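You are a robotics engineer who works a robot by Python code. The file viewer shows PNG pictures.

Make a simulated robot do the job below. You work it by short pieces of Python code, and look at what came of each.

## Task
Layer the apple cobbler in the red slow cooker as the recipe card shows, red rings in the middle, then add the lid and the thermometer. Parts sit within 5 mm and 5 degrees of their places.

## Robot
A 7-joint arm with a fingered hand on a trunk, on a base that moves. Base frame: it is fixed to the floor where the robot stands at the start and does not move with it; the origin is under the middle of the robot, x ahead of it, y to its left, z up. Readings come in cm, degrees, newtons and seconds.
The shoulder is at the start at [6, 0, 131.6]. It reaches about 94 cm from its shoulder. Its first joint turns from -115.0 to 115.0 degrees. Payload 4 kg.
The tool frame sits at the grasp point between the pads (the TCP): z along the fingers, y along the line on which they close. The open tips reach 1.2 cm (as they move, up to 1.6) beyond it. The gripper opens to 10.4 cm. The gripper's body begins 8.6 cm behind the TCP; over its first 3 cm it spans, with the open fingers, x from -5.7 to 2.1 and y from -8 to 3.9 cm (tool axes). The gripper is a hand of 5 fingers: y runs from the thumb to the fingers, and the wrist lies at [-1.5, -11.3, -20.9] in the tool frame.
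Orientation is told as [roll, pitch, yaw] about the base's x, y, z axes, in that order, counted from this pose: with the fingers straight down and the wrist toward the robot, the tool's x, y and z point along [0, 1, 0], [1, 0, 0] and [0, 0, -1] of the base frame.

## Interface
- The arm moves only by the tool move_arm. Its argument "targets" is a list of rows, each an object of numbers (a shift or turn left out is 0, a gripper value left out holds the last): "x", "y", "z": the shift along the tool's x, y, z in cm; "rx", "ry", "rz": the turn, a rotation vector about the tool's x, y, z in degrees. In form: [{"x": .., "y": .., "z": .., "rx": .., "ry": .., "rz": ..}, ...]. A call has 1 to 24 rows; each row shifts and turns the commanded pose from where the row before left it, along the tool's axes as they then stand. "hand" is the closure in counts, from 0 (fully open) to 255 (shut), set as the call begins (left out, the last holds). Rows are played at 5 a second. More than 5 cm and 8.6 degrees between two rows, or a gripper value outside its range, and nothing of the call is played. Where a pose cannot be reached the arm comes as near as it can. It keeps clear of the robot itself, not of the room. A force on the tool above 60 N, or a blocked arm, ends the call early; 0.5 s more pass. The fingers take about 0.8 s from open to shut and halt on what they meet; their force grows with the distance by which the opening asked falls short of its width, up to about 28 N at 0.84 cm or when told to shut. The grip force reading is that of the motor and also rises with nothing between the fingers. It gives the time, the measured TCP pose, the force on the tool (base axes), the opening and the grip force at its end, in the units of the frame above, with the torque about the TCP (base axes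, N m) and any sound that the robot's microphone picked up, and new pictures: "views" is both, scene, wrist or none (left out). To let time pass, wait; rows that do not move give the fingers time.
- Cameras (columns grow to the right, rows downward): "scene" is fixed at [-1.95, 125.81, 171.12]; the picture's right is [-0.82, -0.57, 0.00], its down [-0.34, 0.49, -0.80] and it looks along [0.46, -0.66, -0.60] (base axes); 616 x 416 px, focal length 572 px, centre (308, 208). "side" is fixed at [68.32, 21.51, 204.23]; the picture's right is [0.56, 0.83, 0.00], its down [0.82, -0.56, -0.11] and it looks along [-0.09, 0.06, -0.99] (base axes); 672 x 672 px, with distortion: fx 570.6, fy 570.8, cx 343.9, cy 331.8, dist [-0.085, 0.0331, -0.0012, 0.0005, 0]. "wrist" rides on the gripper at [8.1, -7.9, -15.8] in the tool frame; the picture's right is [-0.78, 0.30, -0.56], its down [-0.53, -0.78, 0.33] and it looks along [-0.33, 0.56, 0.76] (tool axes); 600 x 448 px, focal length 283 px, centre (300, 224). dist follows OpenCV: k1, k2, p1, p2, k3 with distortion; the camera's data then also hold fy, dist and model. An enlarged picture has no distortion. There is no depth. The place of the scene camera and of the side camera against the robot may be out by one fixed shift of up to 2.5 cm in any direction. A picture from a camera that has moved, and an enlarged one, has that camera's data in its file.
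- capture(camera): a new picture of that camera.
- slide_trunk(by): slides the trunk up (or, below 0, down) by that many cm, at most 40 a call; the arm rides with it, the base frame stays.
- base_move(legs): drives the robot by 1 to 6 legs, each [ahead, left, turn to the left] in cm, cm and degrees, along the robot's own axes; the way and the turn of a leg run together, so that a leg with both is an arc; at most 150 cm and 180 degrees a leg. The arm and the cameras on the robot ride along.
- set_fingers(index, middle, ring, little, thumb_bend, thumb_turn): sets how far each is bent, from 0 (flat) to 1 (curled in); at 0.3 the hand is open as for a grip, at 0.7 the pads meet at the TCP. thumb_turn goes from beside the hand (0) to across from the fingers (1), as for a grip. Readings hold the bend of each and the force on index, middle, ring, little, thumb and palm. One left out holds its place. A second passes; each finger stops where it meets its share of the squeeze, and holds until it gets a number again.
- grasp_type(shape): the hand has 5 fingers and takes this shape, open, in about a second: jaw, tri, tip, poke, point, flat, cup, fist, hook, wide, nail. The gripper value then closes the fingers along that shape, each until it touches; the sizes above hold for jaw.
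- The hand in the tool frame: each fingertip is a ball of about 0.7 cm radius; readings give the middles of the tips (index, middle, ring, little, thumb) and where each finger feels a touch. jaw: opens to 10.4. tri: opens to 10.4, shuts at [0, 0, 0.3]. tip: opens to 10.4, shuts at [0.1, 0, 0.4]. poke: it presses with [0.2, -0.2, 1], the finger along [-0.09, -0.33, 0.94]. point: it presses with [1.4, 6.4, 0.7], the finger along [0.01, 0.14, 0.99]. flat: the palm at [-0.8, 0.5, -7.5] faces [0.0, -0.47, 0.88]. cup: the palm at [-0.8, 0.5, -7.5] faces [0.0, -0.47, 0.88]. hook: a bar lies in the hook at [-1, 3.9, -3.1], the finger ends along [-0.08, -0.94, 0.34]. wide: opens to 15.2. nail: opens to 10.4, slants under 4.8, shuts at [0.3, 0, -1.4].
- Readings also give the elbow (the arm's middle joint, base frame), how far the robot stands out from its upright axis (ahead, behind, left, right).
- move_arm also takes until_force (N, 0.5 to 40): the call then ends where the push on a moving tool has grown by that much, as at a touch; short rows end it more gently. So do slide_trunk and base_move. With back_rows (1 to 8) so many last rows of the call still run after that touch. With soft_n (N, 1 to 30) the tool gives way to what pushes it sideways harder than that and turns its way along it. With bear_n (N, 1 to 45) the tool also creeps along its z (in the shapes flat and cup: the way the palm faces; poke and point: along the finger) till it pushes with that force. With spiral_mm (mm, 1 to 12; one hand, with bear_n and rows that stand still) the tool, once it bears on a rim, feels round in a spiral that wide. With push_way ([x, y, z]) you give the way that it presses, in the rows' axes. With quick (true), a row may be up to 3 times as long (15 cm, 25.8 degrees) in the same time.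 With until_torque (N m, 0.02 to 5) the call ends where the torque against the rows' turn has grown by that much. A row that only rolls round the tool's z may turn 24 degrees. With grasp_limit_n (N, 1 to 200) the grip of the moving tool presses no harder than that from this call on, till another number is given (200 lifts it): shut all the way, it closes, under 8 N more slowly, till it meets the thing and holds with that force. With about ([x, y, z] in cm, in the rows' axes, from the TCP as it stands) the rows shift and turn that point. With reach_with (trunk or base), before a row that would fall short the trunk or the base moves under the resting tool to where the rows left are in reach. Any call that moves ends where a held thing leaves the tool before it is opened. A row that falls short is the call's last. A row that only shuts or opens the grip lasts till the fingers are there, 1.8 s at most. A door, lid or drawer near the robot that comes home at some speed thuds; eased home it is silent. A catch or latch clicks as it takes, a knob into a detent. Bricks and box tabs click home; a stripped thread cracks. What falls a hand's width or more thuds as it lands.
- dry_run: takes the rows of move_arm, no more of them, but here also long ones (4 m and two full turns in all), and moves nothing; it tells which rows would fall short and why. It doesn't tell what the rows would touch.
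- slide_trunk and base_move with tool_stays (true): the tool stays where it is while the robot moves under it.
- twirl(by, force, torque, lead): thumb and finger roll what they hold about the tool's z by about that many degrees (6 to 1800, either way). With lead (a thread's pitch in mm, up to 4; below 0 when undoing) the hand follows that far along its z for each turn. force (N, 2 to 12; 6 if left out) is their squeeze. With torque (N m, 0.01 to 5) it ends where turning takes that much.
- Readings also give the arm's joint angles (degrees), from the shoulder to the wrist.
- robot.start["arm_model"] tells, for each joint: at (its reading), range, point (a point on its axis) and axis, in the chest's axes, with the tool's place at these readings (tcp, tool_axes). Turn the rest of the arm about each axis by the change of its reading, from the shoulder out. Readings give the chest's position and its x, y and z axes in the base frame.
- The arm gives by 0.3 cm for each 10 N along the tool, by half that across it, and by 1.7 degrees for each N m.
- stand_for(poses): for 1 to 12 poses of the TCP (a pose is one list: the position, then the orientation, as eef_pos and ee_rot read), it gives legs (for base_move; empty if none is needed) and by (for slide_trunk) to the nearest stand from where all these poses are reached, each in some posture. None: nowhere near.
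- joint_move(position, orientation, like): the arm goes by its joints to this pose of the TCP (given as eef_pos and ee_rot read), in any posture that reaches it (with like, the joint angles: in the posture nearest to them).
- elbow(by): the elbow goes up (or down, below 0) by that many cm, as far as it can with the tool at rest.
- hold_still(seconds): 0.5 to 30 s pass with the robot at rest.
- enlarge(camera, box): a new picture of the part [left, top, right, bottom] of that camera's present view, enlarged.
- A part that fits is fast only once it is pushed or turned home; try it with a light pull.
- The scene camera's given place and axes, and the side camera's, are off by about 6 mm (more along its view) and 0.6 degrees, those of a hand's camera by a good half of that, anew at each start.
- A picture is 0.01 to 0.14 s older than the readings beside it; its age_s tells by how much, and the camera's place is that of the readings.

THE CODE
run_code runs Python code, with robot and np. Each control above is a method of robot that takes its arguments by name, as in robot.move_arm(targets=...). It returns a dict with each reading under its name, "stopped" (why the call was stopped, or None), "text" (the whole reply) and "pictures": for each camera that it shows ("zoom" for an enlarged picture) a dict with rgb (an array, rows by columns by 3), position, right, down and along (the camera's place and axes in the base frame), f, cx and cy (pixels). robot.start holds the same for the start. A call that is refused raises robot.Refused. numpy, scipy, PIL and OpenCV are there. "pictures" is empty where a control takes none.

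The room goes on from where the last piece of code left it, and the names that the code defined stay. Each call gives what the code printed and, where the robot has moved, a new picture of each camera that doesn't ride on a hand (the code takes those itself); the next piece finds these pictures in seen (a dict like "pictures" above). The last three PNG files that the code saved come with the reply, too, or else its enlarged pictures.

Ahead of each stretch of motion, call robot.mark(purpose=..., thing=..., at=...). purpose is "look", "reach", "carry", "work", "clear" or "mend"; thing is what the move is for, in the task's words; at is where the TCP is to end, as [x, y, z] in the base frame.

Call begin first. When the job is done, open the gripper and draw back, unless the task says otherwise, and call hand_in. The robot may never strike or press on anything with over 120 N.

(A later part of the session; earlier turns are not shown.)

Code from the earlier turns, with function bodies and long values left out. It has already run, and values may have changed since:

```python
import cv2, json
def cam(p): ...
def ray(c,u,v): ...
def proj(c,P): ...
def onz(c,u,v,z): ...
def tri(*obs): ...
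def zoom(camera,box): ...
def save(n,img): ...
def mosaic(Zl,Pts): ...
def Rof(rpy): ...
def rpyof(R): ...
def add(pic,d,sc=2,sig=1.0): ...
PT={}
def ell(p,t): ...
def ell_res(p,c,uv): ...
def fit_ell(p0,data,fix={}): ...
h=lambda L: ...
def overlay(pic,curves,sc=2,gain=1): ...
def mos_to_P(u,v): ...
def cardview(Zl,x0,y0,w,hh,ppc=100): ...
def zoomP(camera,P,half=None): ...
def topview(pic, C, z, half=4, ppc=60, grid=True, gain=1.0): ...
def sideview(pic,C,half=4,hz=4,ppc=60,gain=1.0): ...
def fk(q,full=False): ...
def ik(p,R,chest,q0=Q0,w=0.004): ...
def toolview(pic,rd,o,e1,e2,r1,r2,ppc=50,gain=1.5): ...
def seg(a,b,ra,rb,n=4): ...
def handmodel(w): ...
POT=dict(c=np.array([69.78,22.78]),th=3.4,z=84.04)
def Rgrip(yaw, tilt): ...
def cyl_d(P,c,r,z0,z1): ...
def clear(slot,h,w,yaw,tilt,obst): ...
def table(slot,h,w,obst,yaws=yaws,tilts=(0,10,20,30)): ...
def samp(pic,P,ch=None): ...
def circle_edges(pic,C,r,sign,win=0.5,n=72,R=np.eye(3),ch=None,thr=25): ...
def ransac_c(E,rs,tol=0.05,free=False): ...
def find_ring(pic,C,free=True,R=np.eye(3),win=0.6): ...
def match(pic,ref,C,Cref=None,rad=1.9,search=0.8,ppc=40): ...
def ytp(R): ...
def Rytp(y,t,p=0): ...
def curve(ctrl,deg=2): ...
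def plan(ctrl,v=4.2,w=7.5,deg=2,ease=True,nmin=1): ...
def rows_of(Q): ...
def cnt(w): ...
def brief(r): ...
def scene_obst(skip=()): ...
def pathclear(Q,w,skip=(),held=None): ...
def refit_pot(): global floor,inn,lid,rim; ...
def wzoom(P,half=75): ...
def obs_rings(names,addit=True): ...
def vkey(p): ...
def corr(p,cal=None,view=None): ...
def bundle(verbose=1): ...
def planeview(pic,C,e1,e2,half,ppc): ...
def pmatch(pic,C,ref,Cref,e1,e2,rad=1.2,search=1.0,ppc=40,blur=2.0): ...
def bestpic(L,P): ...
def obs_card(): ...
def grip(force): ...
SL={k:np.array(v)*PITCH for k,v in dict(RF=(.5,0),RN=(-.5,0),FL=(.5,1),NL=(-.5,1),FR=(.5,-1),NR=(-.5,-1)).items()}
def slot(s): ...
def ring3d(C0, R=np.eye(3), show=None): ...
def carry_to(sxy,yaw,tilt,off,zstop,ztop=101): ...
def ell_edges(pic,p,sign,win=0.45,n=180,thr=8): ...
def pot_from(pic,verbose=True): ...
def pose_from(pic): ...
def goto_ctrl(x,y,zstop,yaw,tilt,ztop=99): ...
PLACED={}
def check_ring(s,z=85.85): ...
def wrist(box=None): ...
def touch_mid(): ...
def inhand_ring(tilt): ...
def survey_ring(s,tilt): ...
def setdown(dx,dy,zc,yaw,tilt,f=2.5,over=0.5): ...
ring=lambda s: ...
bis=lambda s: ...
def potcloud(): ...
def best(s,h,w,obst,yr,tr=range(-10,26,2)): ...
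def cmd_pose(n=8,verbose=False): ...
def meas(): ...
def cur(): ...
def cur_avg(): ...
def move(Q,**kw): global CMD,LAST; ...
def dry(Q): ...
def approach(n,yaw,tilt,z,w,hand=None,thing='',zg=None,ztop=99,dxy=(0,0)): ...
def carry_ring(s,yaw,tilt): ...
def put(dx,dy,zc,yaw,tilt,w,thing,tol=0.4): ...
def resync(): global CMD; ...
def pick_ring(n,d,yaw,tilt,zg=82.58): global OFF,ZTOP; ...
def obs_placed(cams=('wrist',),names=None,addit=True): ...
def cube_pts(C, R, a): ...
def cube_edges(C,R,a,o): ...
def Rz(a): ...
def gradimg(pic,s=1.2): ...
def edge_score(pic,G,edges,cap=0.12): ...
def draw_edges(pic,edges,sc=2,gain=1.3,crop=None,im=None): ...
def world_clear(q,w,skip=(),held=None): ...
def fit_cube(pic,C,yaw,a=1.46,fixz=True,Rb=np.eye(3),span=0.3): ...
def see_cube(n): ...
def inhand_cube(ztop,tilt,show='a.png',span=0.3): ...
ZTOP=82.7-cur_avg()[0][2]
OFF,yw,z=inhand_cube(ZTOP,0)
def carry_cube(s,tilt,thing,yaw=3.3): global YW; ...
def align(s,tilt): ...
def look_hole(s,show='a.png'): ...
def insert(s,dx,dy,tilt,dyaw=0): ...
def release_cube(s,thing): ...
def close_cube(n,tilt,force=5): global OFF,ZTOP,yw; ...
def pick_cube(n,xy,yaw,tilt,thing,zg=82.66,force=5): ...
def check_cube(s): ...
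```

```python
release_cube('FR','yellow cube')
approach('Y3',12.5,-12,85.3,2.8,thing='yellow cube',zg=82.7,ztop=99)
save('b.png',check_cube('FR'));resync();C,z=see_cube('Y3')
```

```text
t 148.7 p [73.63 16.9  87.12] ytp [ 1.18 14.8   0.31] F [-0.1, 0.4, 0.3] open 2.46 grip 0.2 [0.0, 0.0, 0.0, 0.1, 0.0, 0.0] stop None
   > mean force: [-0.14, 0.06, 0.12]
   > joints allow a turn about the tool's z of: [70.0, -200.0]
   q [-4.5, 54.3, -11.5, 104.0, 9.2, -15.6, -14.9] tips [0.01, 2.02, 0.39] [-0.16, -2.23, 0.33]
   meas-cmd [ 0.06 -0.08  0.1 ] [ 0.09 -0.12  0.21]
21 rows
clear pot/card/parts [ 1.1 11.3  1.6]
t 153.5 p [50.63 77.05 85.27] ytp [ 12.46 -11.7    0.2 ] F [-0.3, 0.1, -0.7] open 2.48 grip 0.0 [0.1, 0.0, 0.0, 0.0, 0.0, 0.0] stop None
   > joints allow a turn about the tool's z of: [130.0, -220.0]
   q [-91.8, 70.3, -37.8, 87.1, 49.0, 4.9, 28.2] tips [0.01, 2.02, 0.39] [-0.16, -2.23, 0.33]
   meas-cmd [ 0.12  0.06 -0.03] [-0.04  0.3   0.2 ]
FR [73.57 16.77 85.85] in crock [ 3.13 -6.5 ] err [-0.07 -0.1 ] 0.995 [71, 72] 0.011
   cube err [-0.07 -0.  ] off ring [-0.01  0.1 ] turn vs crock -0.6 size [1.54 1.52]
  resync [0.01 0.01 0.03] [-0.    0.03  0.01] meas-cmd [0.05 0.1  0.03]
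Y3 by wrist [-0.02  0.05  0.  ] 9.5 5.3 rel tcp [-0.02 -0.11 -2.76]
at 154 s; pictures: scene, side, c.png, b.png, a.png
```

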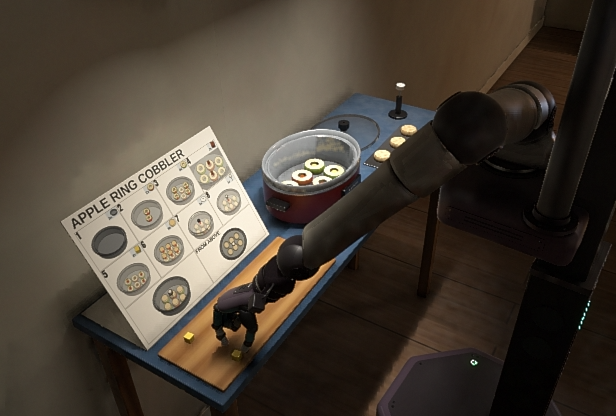

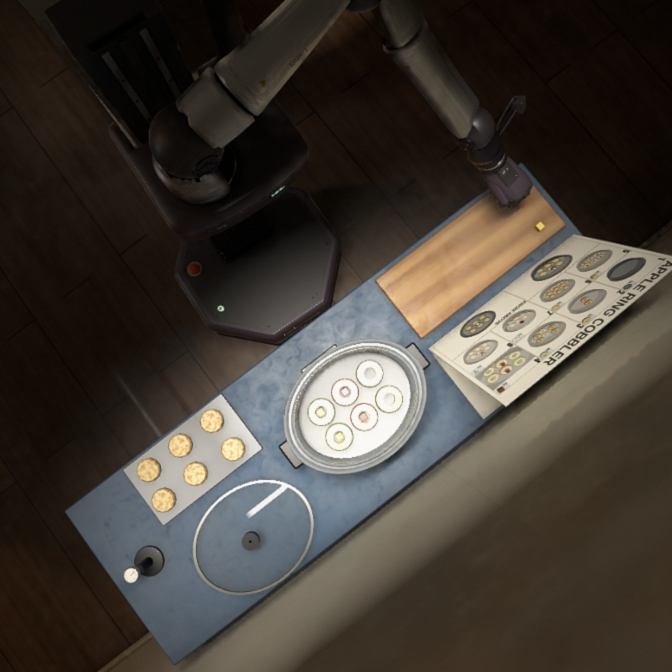

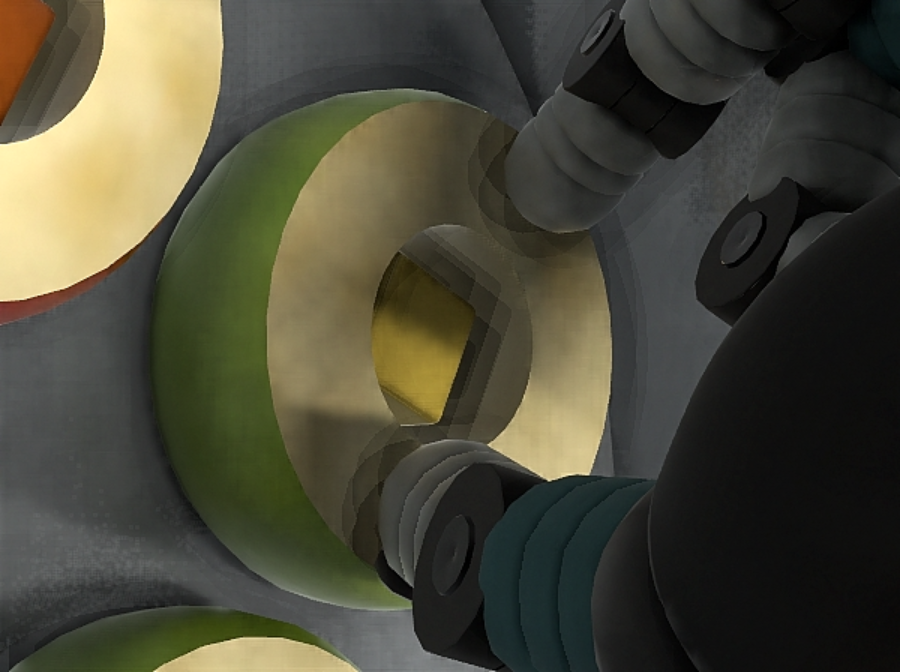

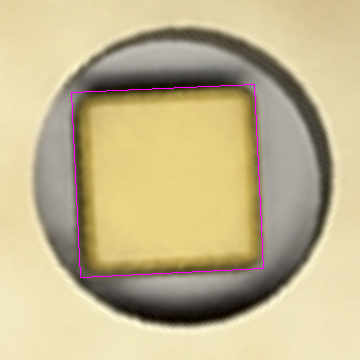

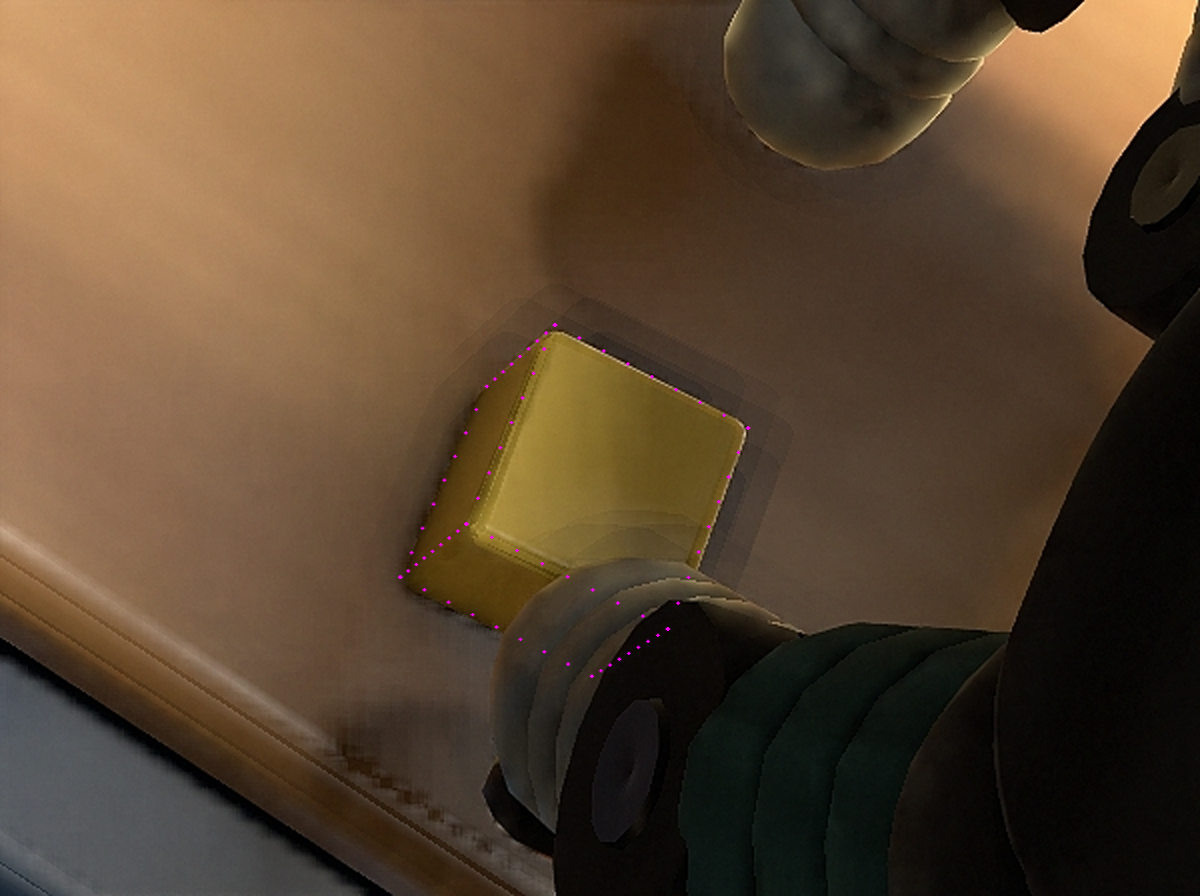

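```python
pick_cube('Y3',PT['Y3'][:2]+[-0.02,0.02],11.5,-12,'yellow cube',zg=82.68)
print(ZTOP,OFF,yw);yw=float(np.clip(yw,-1,1))
d=carry_cube('FL',-12,'yellow cube')
zt=zoomP('side',PLACED['FL']);save('c.png',zt['rgb'])
```

```text
t 154.8 p [50.49 76.96 82.71] ytp [ 11.62 -11.9   -0.1 ] F [-0.2, 0.0, 0.4] open 2.48 grip 0.0 [0.1, 0.0, 0.0, 0.0, 0.0, 0.0] stop None
   > joints allow a turn about the tool's z of: [130.0, -70.0]
   q [-91.7, 74.0, -37.0, 85.5, 50.1, 3.1, 29.8] tips [0.01, 2.02, 0.39] [-0.16, -2.23, 0.33]
   meas-cmd [-0.05  0.09  0.06] [ 0.12  0.1  -0.1 ]
  cube top in tool before closing [-0.01 -0.01  0.08] correction [-0.12  0.07  0.06]
t 156.4 p [50.45 76.82 82.79] ytp [ 11.62 -11.9   -0.1 ] F [-0.1, -0.4, 0.8] open 0.79 grip 5.0 [5.1, 0.1, 0.0, 0.1, 5.1, 0.0] stop None
   > mean force: [0.14, 0.15, 0.18]
   > touch: [[-0.03, 0.78, 0.35], -, -, -, [-0.06, -0.72, 0.31]]
   > joints allow a turn about the tool's z of: [130.0, -70.0]
   q [-91.6, 74.0, -36.8, 85.6, 50.1, 2.8, 29.7] tips [0.17, 1.25, 0.42] [-0.05, -1.23, 0.25]
   meas-cmd [-0.11  0.04  0.16] [ 0.12  0.1  -0.1 ]
  cube top in tool [-0.06  0.09  0.06] turn -0.8 5.0
-0.06949406814739234 [-0.06  0.09  0.06] -0.7848932319867588
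19 rows
clear pot/card/parts [0.8 9.  7.6]
t 160.8 p [72.82 29.49 88.03] ytp [  4.16 -12.     0.2 ] F [-0.4, -0.5, -0.1] open 0.79 grip 4.9 [4.9, 0.0, 0.0, 0.1, 4.9, 0.0] stop None
   > touch: [[0.0, 0.83, 0.4], -, -, -, [-0.01, -0.69, 0.22]]
   > joints allow a turn about the tool's z of: [200.0, -190.0]
   q [19.9, 55.6, 22.2, 104.8, -5.8, -12.2, -6.6] tips [0.17, 1.25, 0.42] [-0.05, -1.23, 0.25]
   meas-cmd [-0.13 -0.15  0.13] [0.07 0.   0.2 ]
  cube top in tool [-0.06  0.09  0.06] turn -0.2 4.6
  ring by wrist [ 0.08 -0.01  0.  ] 0.997 [40, 50] 0.015
  hole - cube [ 0.13  0.1  -2.26] cube yaw 3.880345847875222
  by poses: hole - cube [ 0.09  0.12 -2.22]  meas-cmd [-0.09 -0.13  0.17]
at 161 s; pictures: scene, side, b.png, a.png, c.png
```

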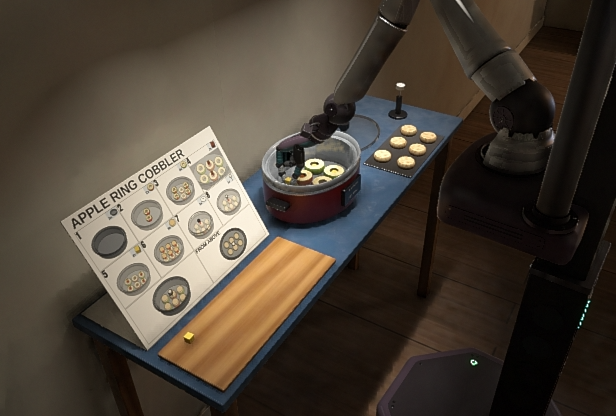

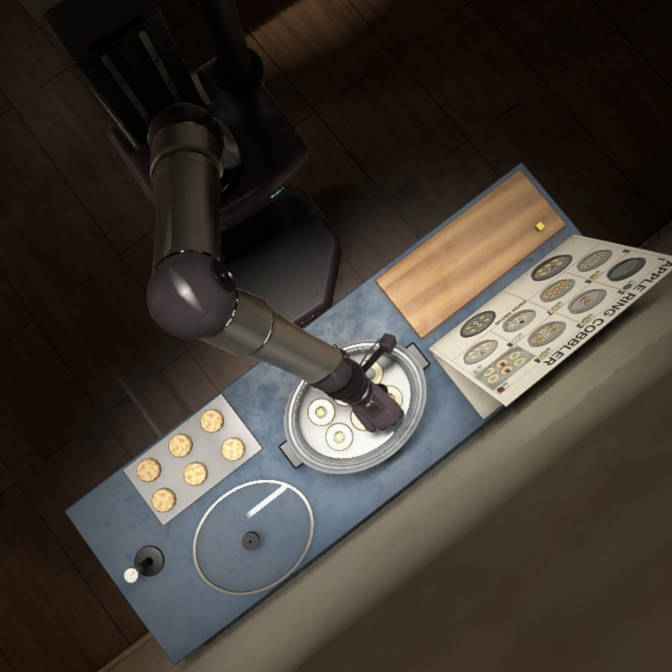

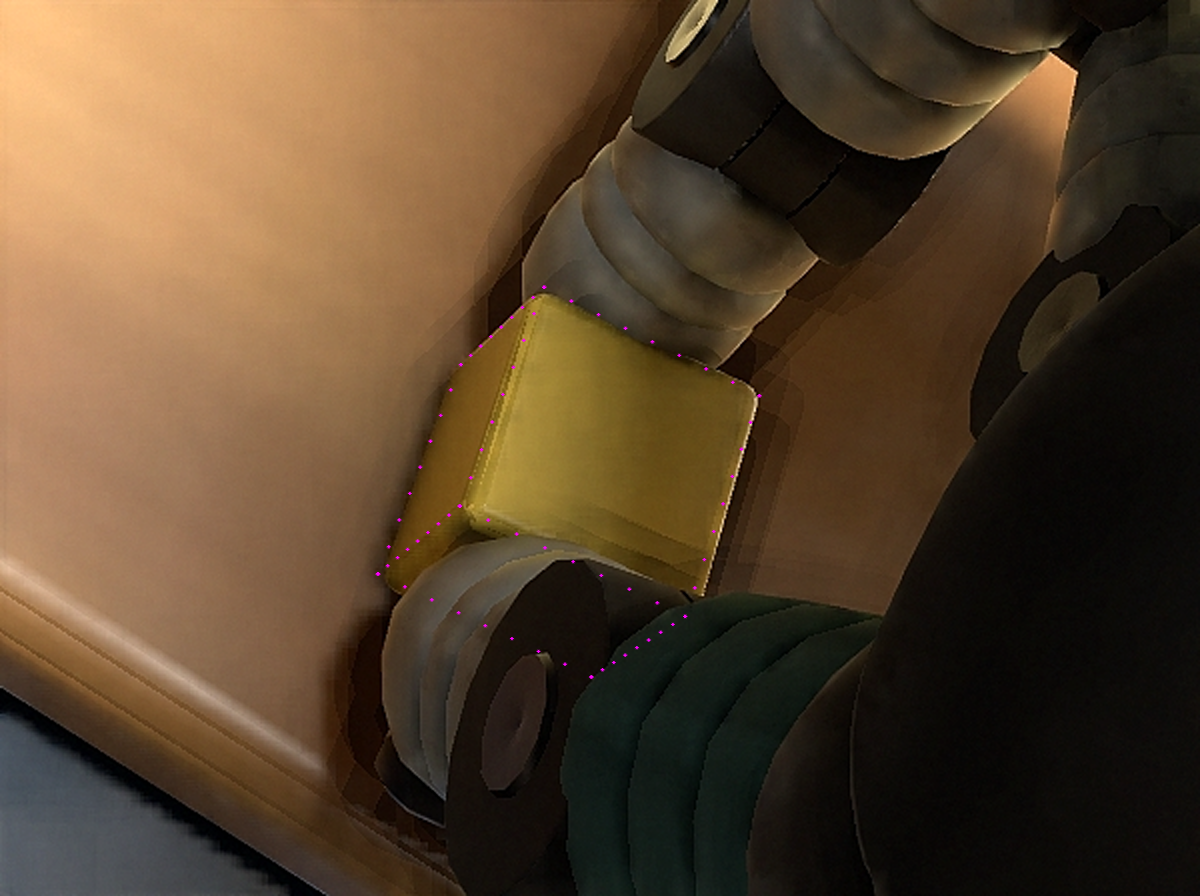

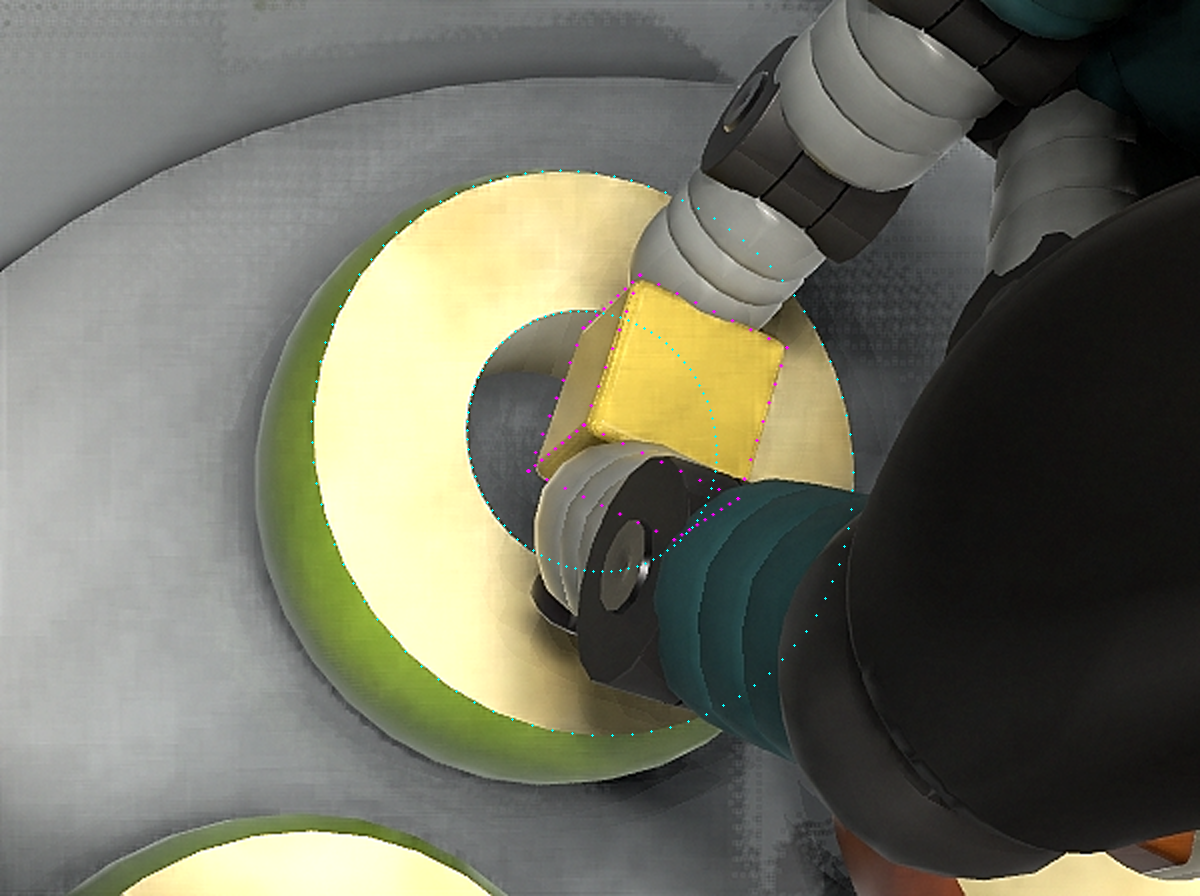

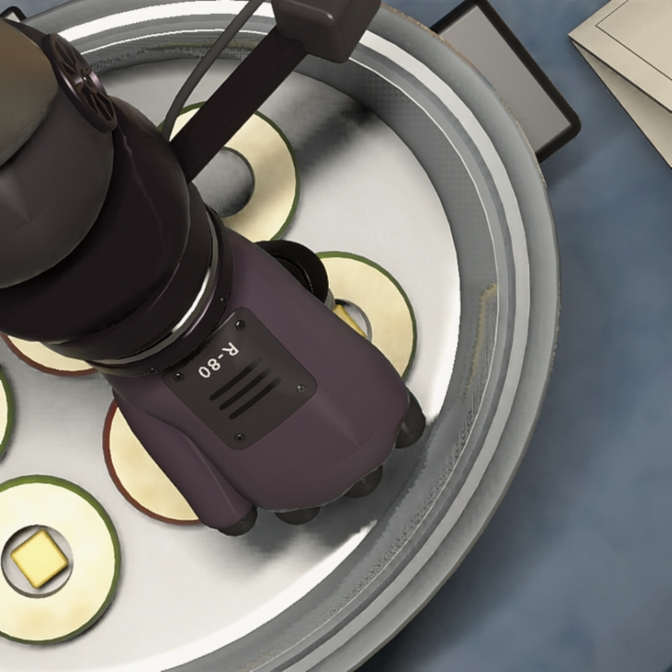

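```python
d=insert('FL',0.05,0.03,-12,-0.3)
```

```text
t 162.6 p [73.05 29.64 87.11] ytp [  3.64 -12.     0.31] F [0.0, -0.7, 0.4] open 0.77 grip 4.9 [5.0, 0.1, 0.0, 0.0, 5.2, 0.0] stop stopped in row 7: the force on the tool changed by as much as was asked; the commanded pose now lies on the row's line, as far along as the tool got
   > touch: [[0.12, 0.86, 0.44], -, -, -, [0.11, -0.73, 0.36]]
   > joints allow a turn about the tool's z of: [200.0, -190.0]
   > stopped in row 7: the force on the tool changed by as much as was asked; the commanded pose now lies on the row's line, as far along as the tool got
   q [18.9, 57.0, 21.4, 104.0, -5.3, -13.1, -6.6] tips [0.17, 1.25, 0.42] [0.22, -1.36, 0.29]
   meas-cmd [ 0.05 -0.    0.1 ] [-0.02 -0.01  0.1 ]
  cube top in tool [-0.01  0.1   0.07] turn -2.5 4.7
  ring by wrist [ 0.01 -0.01  0.  ] 0.99 [30, 50] 0.017
  hole - cube [-0.07 -0.06 -1.14] cube yaw 1.1298683439789423
  by poses: hole - cube [-0.09 -0.05 -1.2 ]  meas-cmd [ 0.04 -0.01  0.04]
at 163 s; pictures: scene, side, a.png
```

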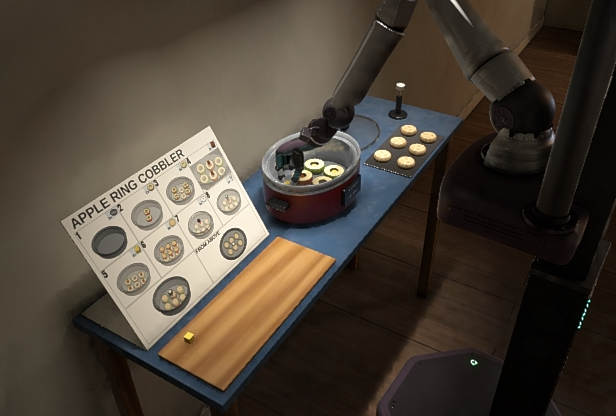

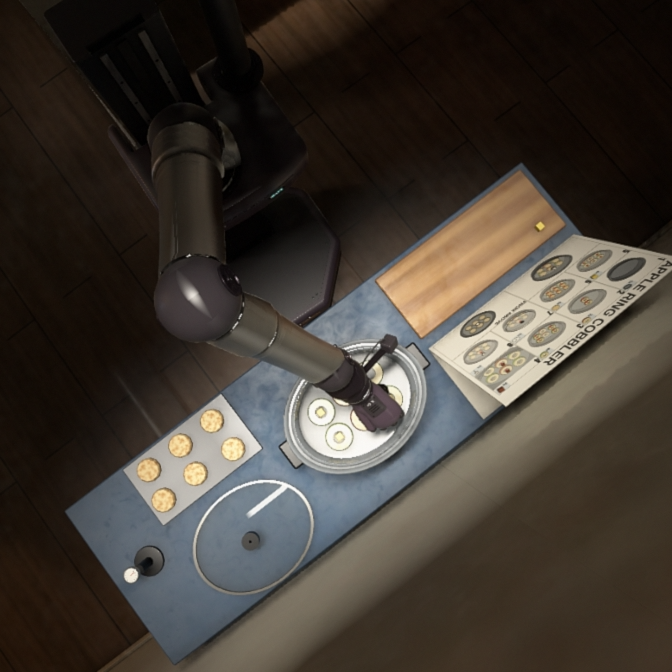

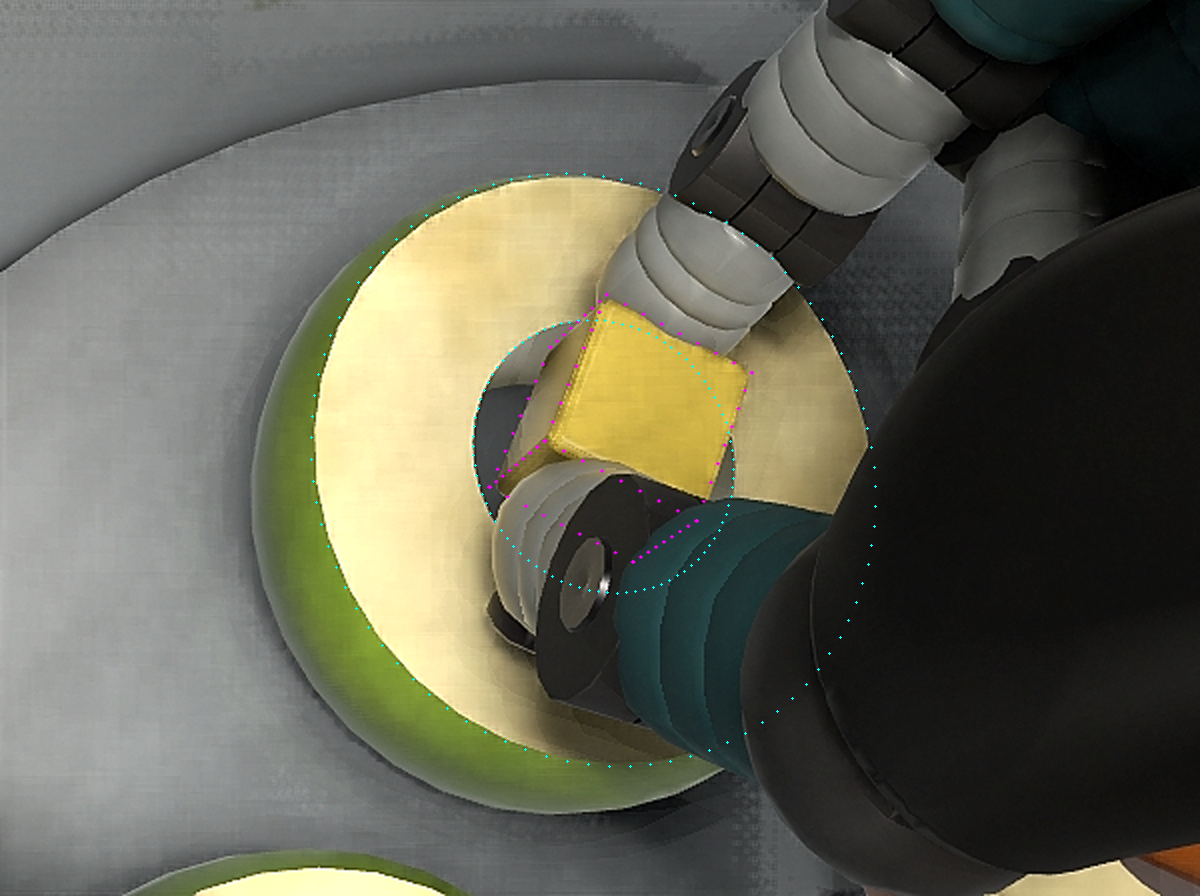

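```python
release_cube('FL','yellow cube')
approach('Y4',7,0,85.3,2.8,thing='yellow cube',zg=82.7,ztop=99)
save('b.png',check_cube('FL'));resync();C,z=see_cube('Y4')
```

```text
t 164.1 p [73.06 29.63 87.13] ytp [  3.66 -12.     0.2 ] F [-0.2, -0.7, 0.5] open 2.7 grip 0.1 [0.0, 0.0, 0.0, 0.1, 0.0, 0.0] stop None
   > mean force: [-0.24, -0.02, 0.04]
   > joints allow a turn about the tool's z of: [200.0, -190.0]
   q [18.9, 57.0, 21.4, 104.1, -5.3, -13.2, -6.6] tips [-0.08, 2.15, 0.45] [-0.01, -2.15, 0.36]
   meas-cmd [ 0.06 -0.01  0.12] [-0.   -0.01  0.  ]
18 rows
clear pot/card/parts [0.6 5.  1.6]
t 168.4 p [61.29 78.88 85.44] ytp [ 6.8 -0.   0.1] F [-0.1, -0.8, 0.3] open 2.7 grip 0.1 [0.0, 0.0, 0.1, 0.0, 0.0, 0.0] stop None
   > joints allow a turn about the tool's z of: [50.0, -120.0]
   q [-82.9, 82.5, -48.6, 59.7, 26.1, 30.4, 52.0] tips [-0.08, 2.15, 0.45] [-0.01, -2.15, 0.36]
   meas-cmd [ 0.11 -0.05  0.14] [-0.2  0.   0.1]
FL [73.05 29.6  85.85] in crock [3.35 6.33] err [ 0.15 -0.07] 0.995 [72, 72] 0.011
   cube err [0.13 0.  ] off ring [-0.02  0.07] turn vs crock -1.7 size [1.53 1.54]
  resync [0.01 0.02 0.06] [-0.04  0.02  0.01] meas-cmd [ 0.05 -0.08  0.08]
Y4 by wrist [ 0.06 -0.11  0.  ] 5.7 6.1 rel tcp [ 0.05 -0.02 -2.74]
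at 168 s; pictures: scene, side, c.png, b.png, a.png
```

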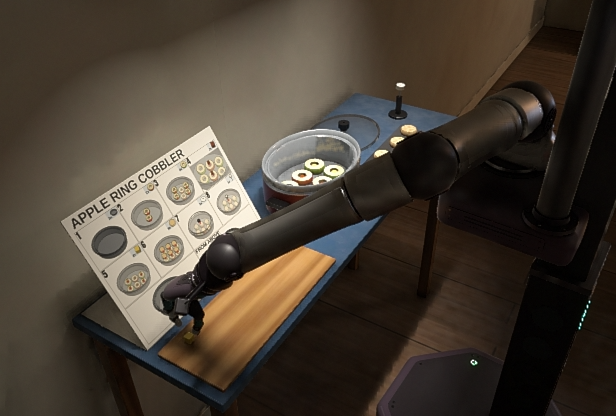

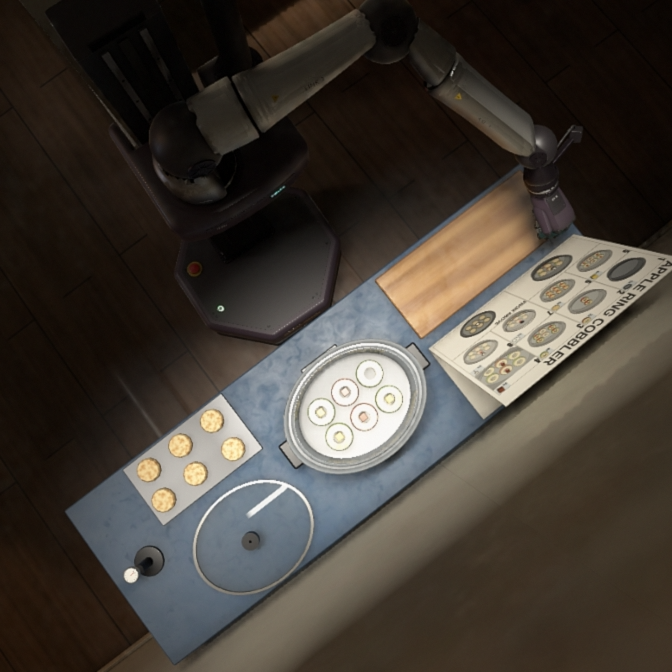

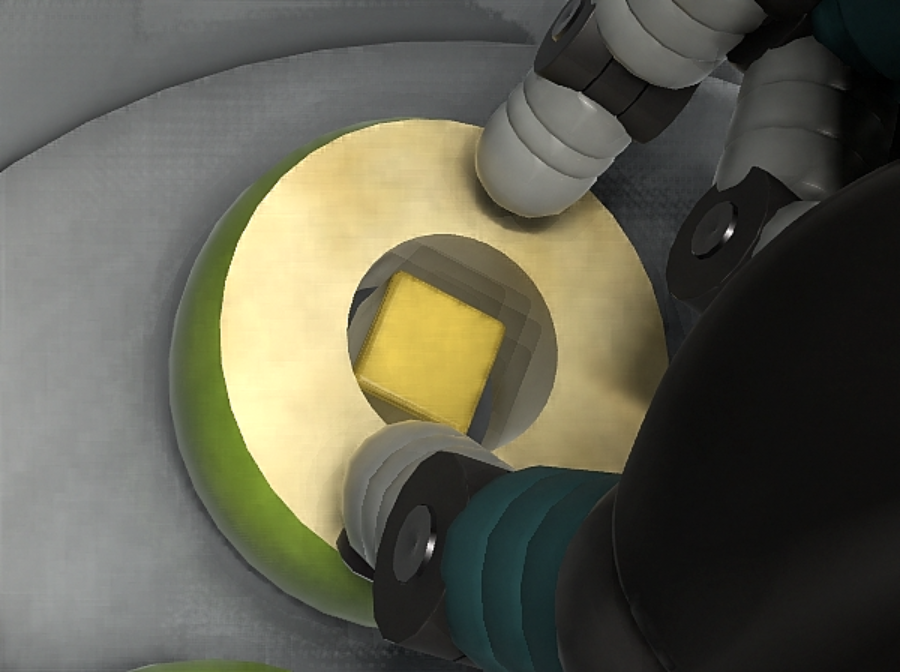

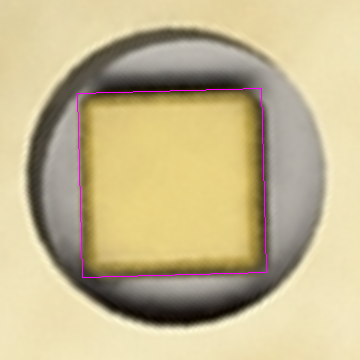

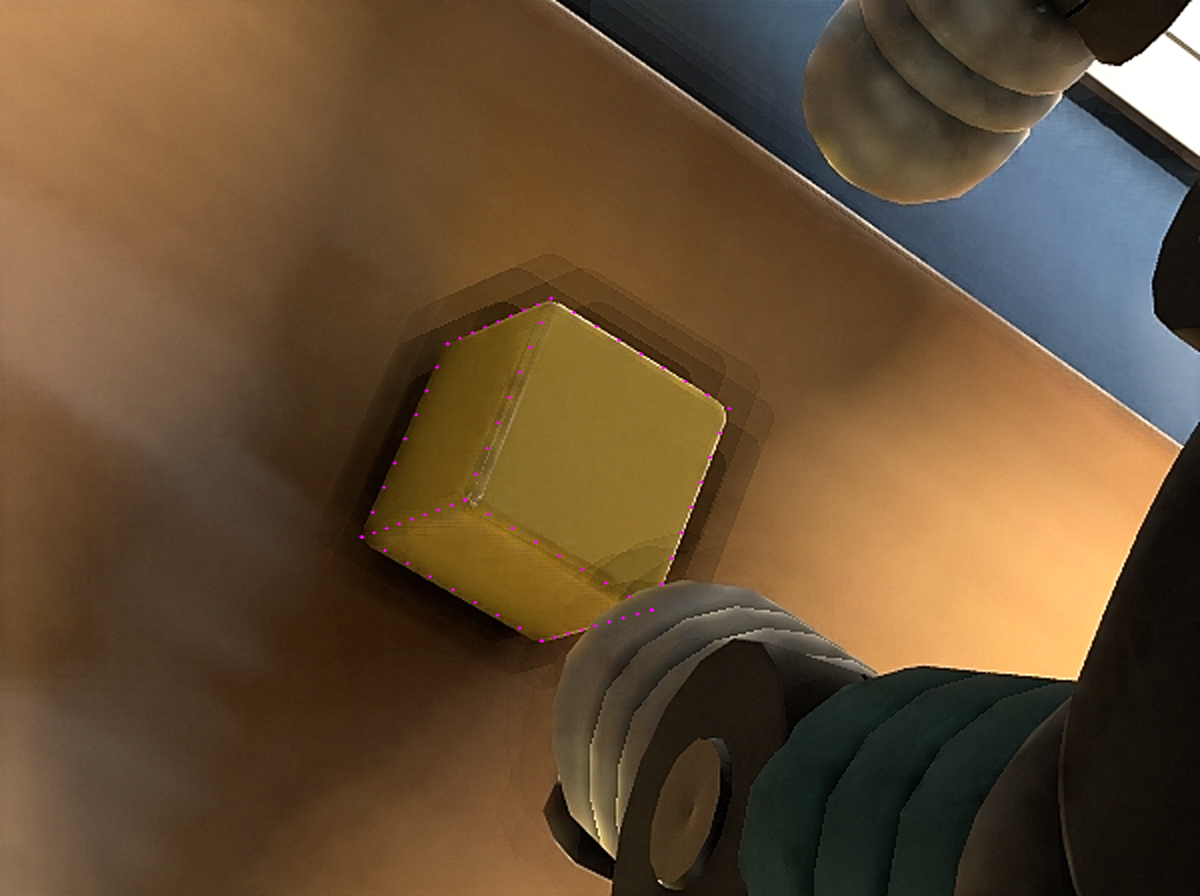

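```python
PT['Y4'][:2]+=[0.02,-0.04]
pick_cube('Y4',PT['Y4'][:2],6.5,0,'yellow cube',zg=82.68)
print(ZTOP,OFF,yw);yw=float(np.clip(yw,-1,1))
d=carry_cube('NL',0,'yellow cube')
```

```text
t 169.8 p [61.22 78.84 82.64] ytp [6.3 0.1 0.1] F [-0.2, -0.1, -0.7] open 2.7 grip 0.1 [0.0, 0.1, 0.1, 0.0, 0.0, 0.0] stop None
   > joints allow a turn about the tool's z of: [40.0, -120.0]
   q [-82.2, 86.1, -48.7, 57.0, 26.3, 30.1, 54.3] tips [-0.08, 2.15, 0.45] [-0.01, -2.15, 0.36]
   meas-cmd [-0.01 -0.06  0.02] [-0.2  0.1  0.1]
  cube top in tool before closing [ 0.06 -0.01 -0.05] correction [ 0.03  0.07 -0.07]
t 171.3 p [61.11 78.87 82.63] ytp [6.4 0.1 0.2] F [-0.4, -0.8, 0.0] open 0.74 grip 5.5 [5.0, 0.1, 0.1, 0.0, 5.3, 0.0] stop None
   > mean force: [0.03, -0.11, 0.26]
   > touch: [[0.13, 0.69, 0.5], -, -, -, [-0.01, -0.81, 0.32]]
   > joints allow a turn about the tool's z of: [40.0, -120.0]
   q [-82.3, 86.0, -48.6, 57.2, 26.3, 30.0, 54.3] tips [0.06, 1.13, 0.51] [-0.01, -1.41, 0.29]
   meas-cmd [-0.12 -0.03  0.01] [-0.1  0.1  0.2]
  cube top in tool [ 0.04 -0.06 -0.07] turn 2.3 5.1
0.06782094196915978 [ 0.04 -0.06 -0.07] 2.3004608493906655
18 rows
clear pot/card/parts [1.6 5.5 9. ]
t 175.5 p [66.68 29.17 87.73] ytp [ 2.5 -0.  -0.1] F [-0.7, -0.4, 0.4] open 0.73 grip 5.0 [5.0, 0.0, 0.0, 0.0, 4.9, 0.1] stop None
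   > touch: [[0.09, 0.7, 0.4], -, -, -, [0.08, -0.81, 0.32]]
   > joints allow a turn about the tool's z of: [200.0, -40.0]
   q [-8.2, 48.5, -3.7, 117.6, -0.7, -23.1, 4.9] tips [0.06, 1.13, 0.51] [-0.01, -1.41, 0.29]
   meas-cmd [ 0.17 -0.07 -0.03] [ 0.2 -0.  -0.1]
  cube top in tool [ 0.04 -0.04 -0.07] turn 1.5 4.6
  ring by wrist [-0.02 -0.12  0.  ] 0.992 [42, 30] 0.02
  hole - cube [-0.12  0.05 -2.01] cube yaw 3.949654739249656
  by poses: hole - cube [-0.14  0.11 -2.02]  meas-cmd [ 0.13 -0.12 -0.03]
at 175 s; pictures: scene, side, b.png, a.png
```

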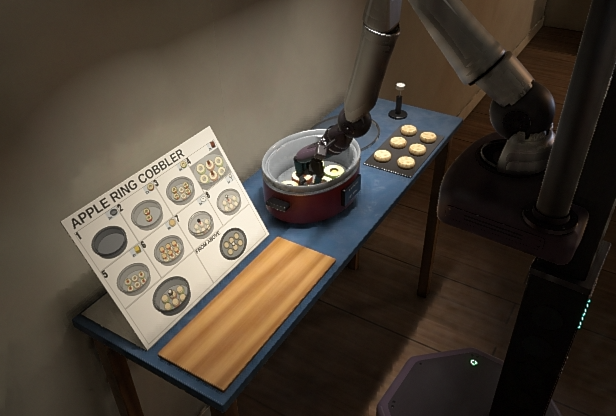

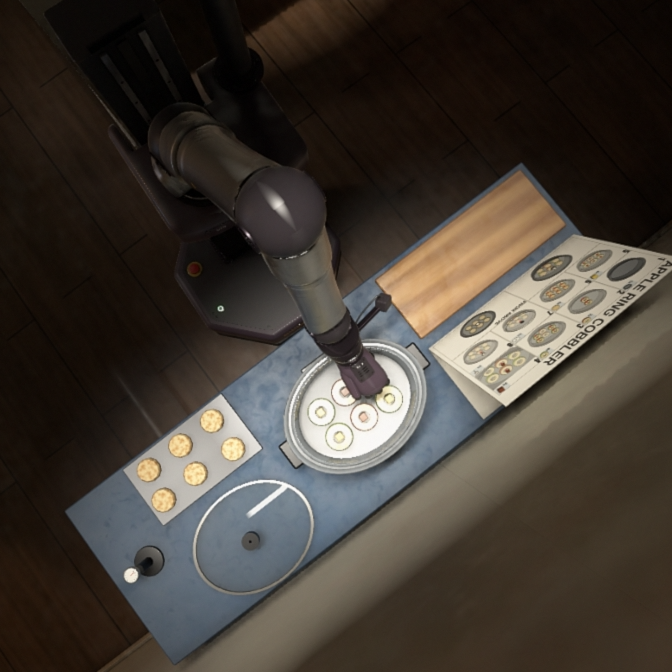

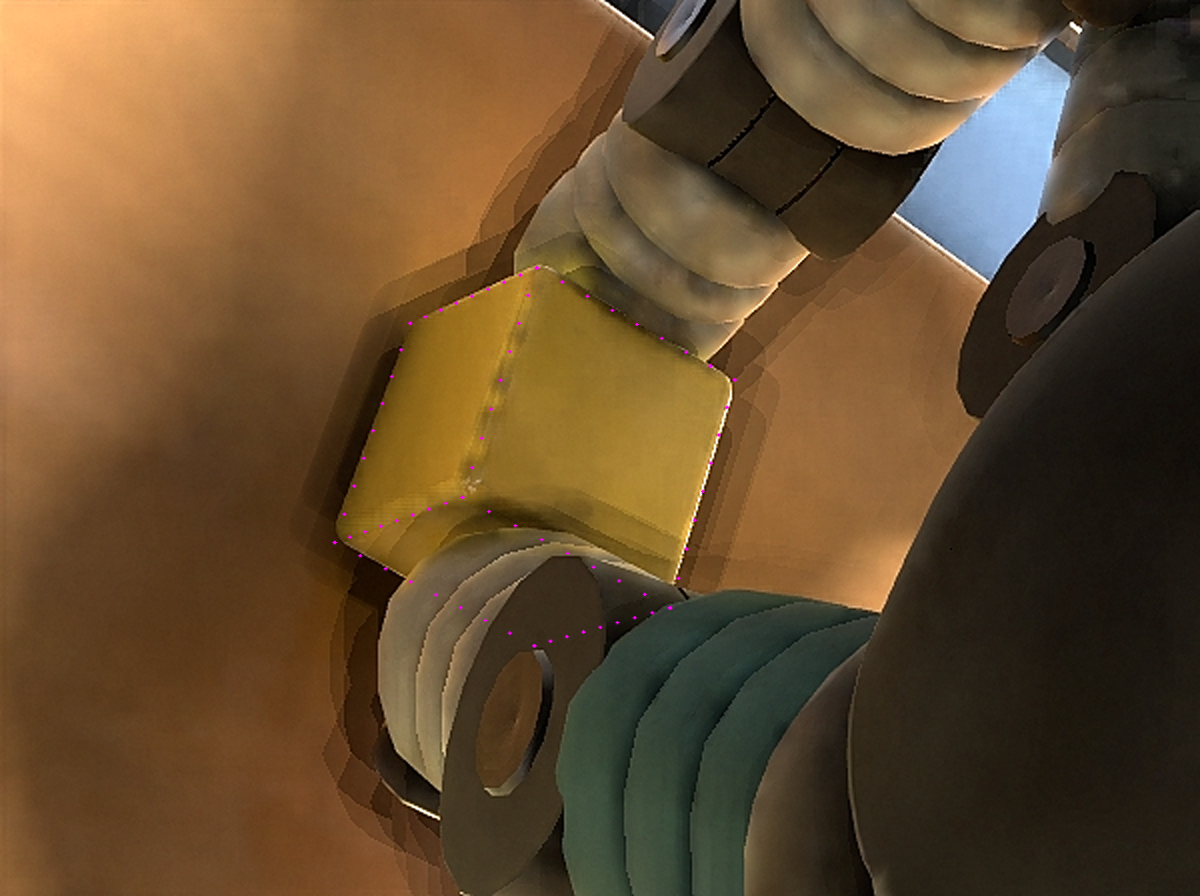

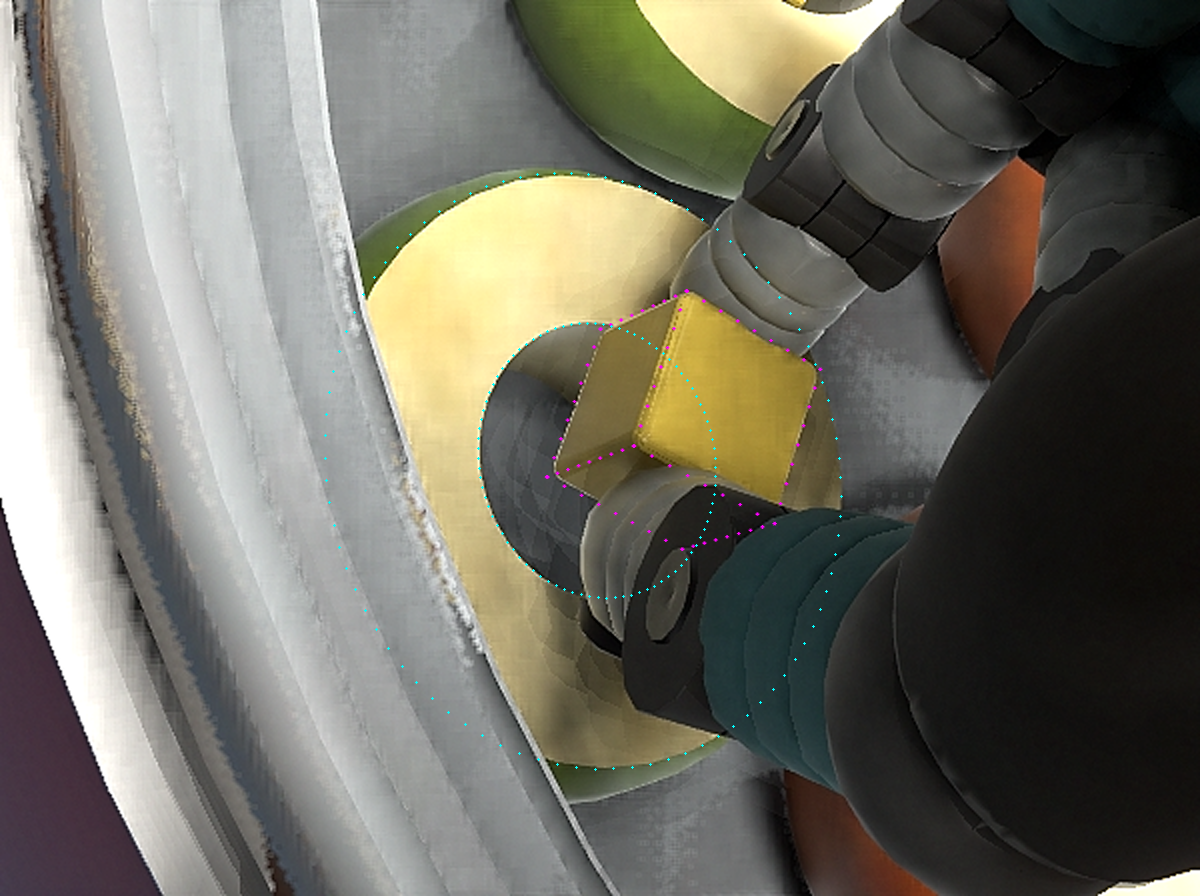

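```python
d=insert('NL',-0.04,0.02,0,0)
```

```text
t 177.2 p [66.52 29.16 87.17] ytp [ 2.5 -0.  -0.1] F [-0.5, -0.2, -0.2] open 0.73 grip 5.2 [5.3, 0.0, 0.0, 0.0, 5.0, 0.0] stop stopped in row 6: the force on the tool changed by as much as was asked; the commanded pose now lies on the row's line, as far along as the tool got
   > touch: [[0.04, 0.67, 0.48], -, -, -, [-0.02, -0.8, 0.3]]
   > joints allow a turn about the tool's z of: [210.0, -220.0]
   > stopped in row 6: the force on the tool changed by as much as was asked; the commanded pose now lies on the row's line, as far along as the tool got
   q [-8.6, 49.5, -3.8, 117.5, -0.3, -24.0, 4.8] tips [0.06, 1.13, 0.51] [-0.01, -1.41, 0.29]
   meas-cmd [ 0.02 -0.11  0.12] [-0.02 -0.05  0.03]
  cube top in tool [ 0.04 -0.05 -0.07] turn 3.3 4.9
  ring by wrist [ 0.02 -0.06  0.  ] 1.001 [33, 24] 0.021
  hole - cube [ 0.04 -0.14 -1.45] cube yaw 5.792812229628282
  by poses: hole - cube [ 0.   -0.01 -1.45]  meas-cmd [-0.01 -0.03  0.11]
at 177 s; pictures: scene, side, a.png
```

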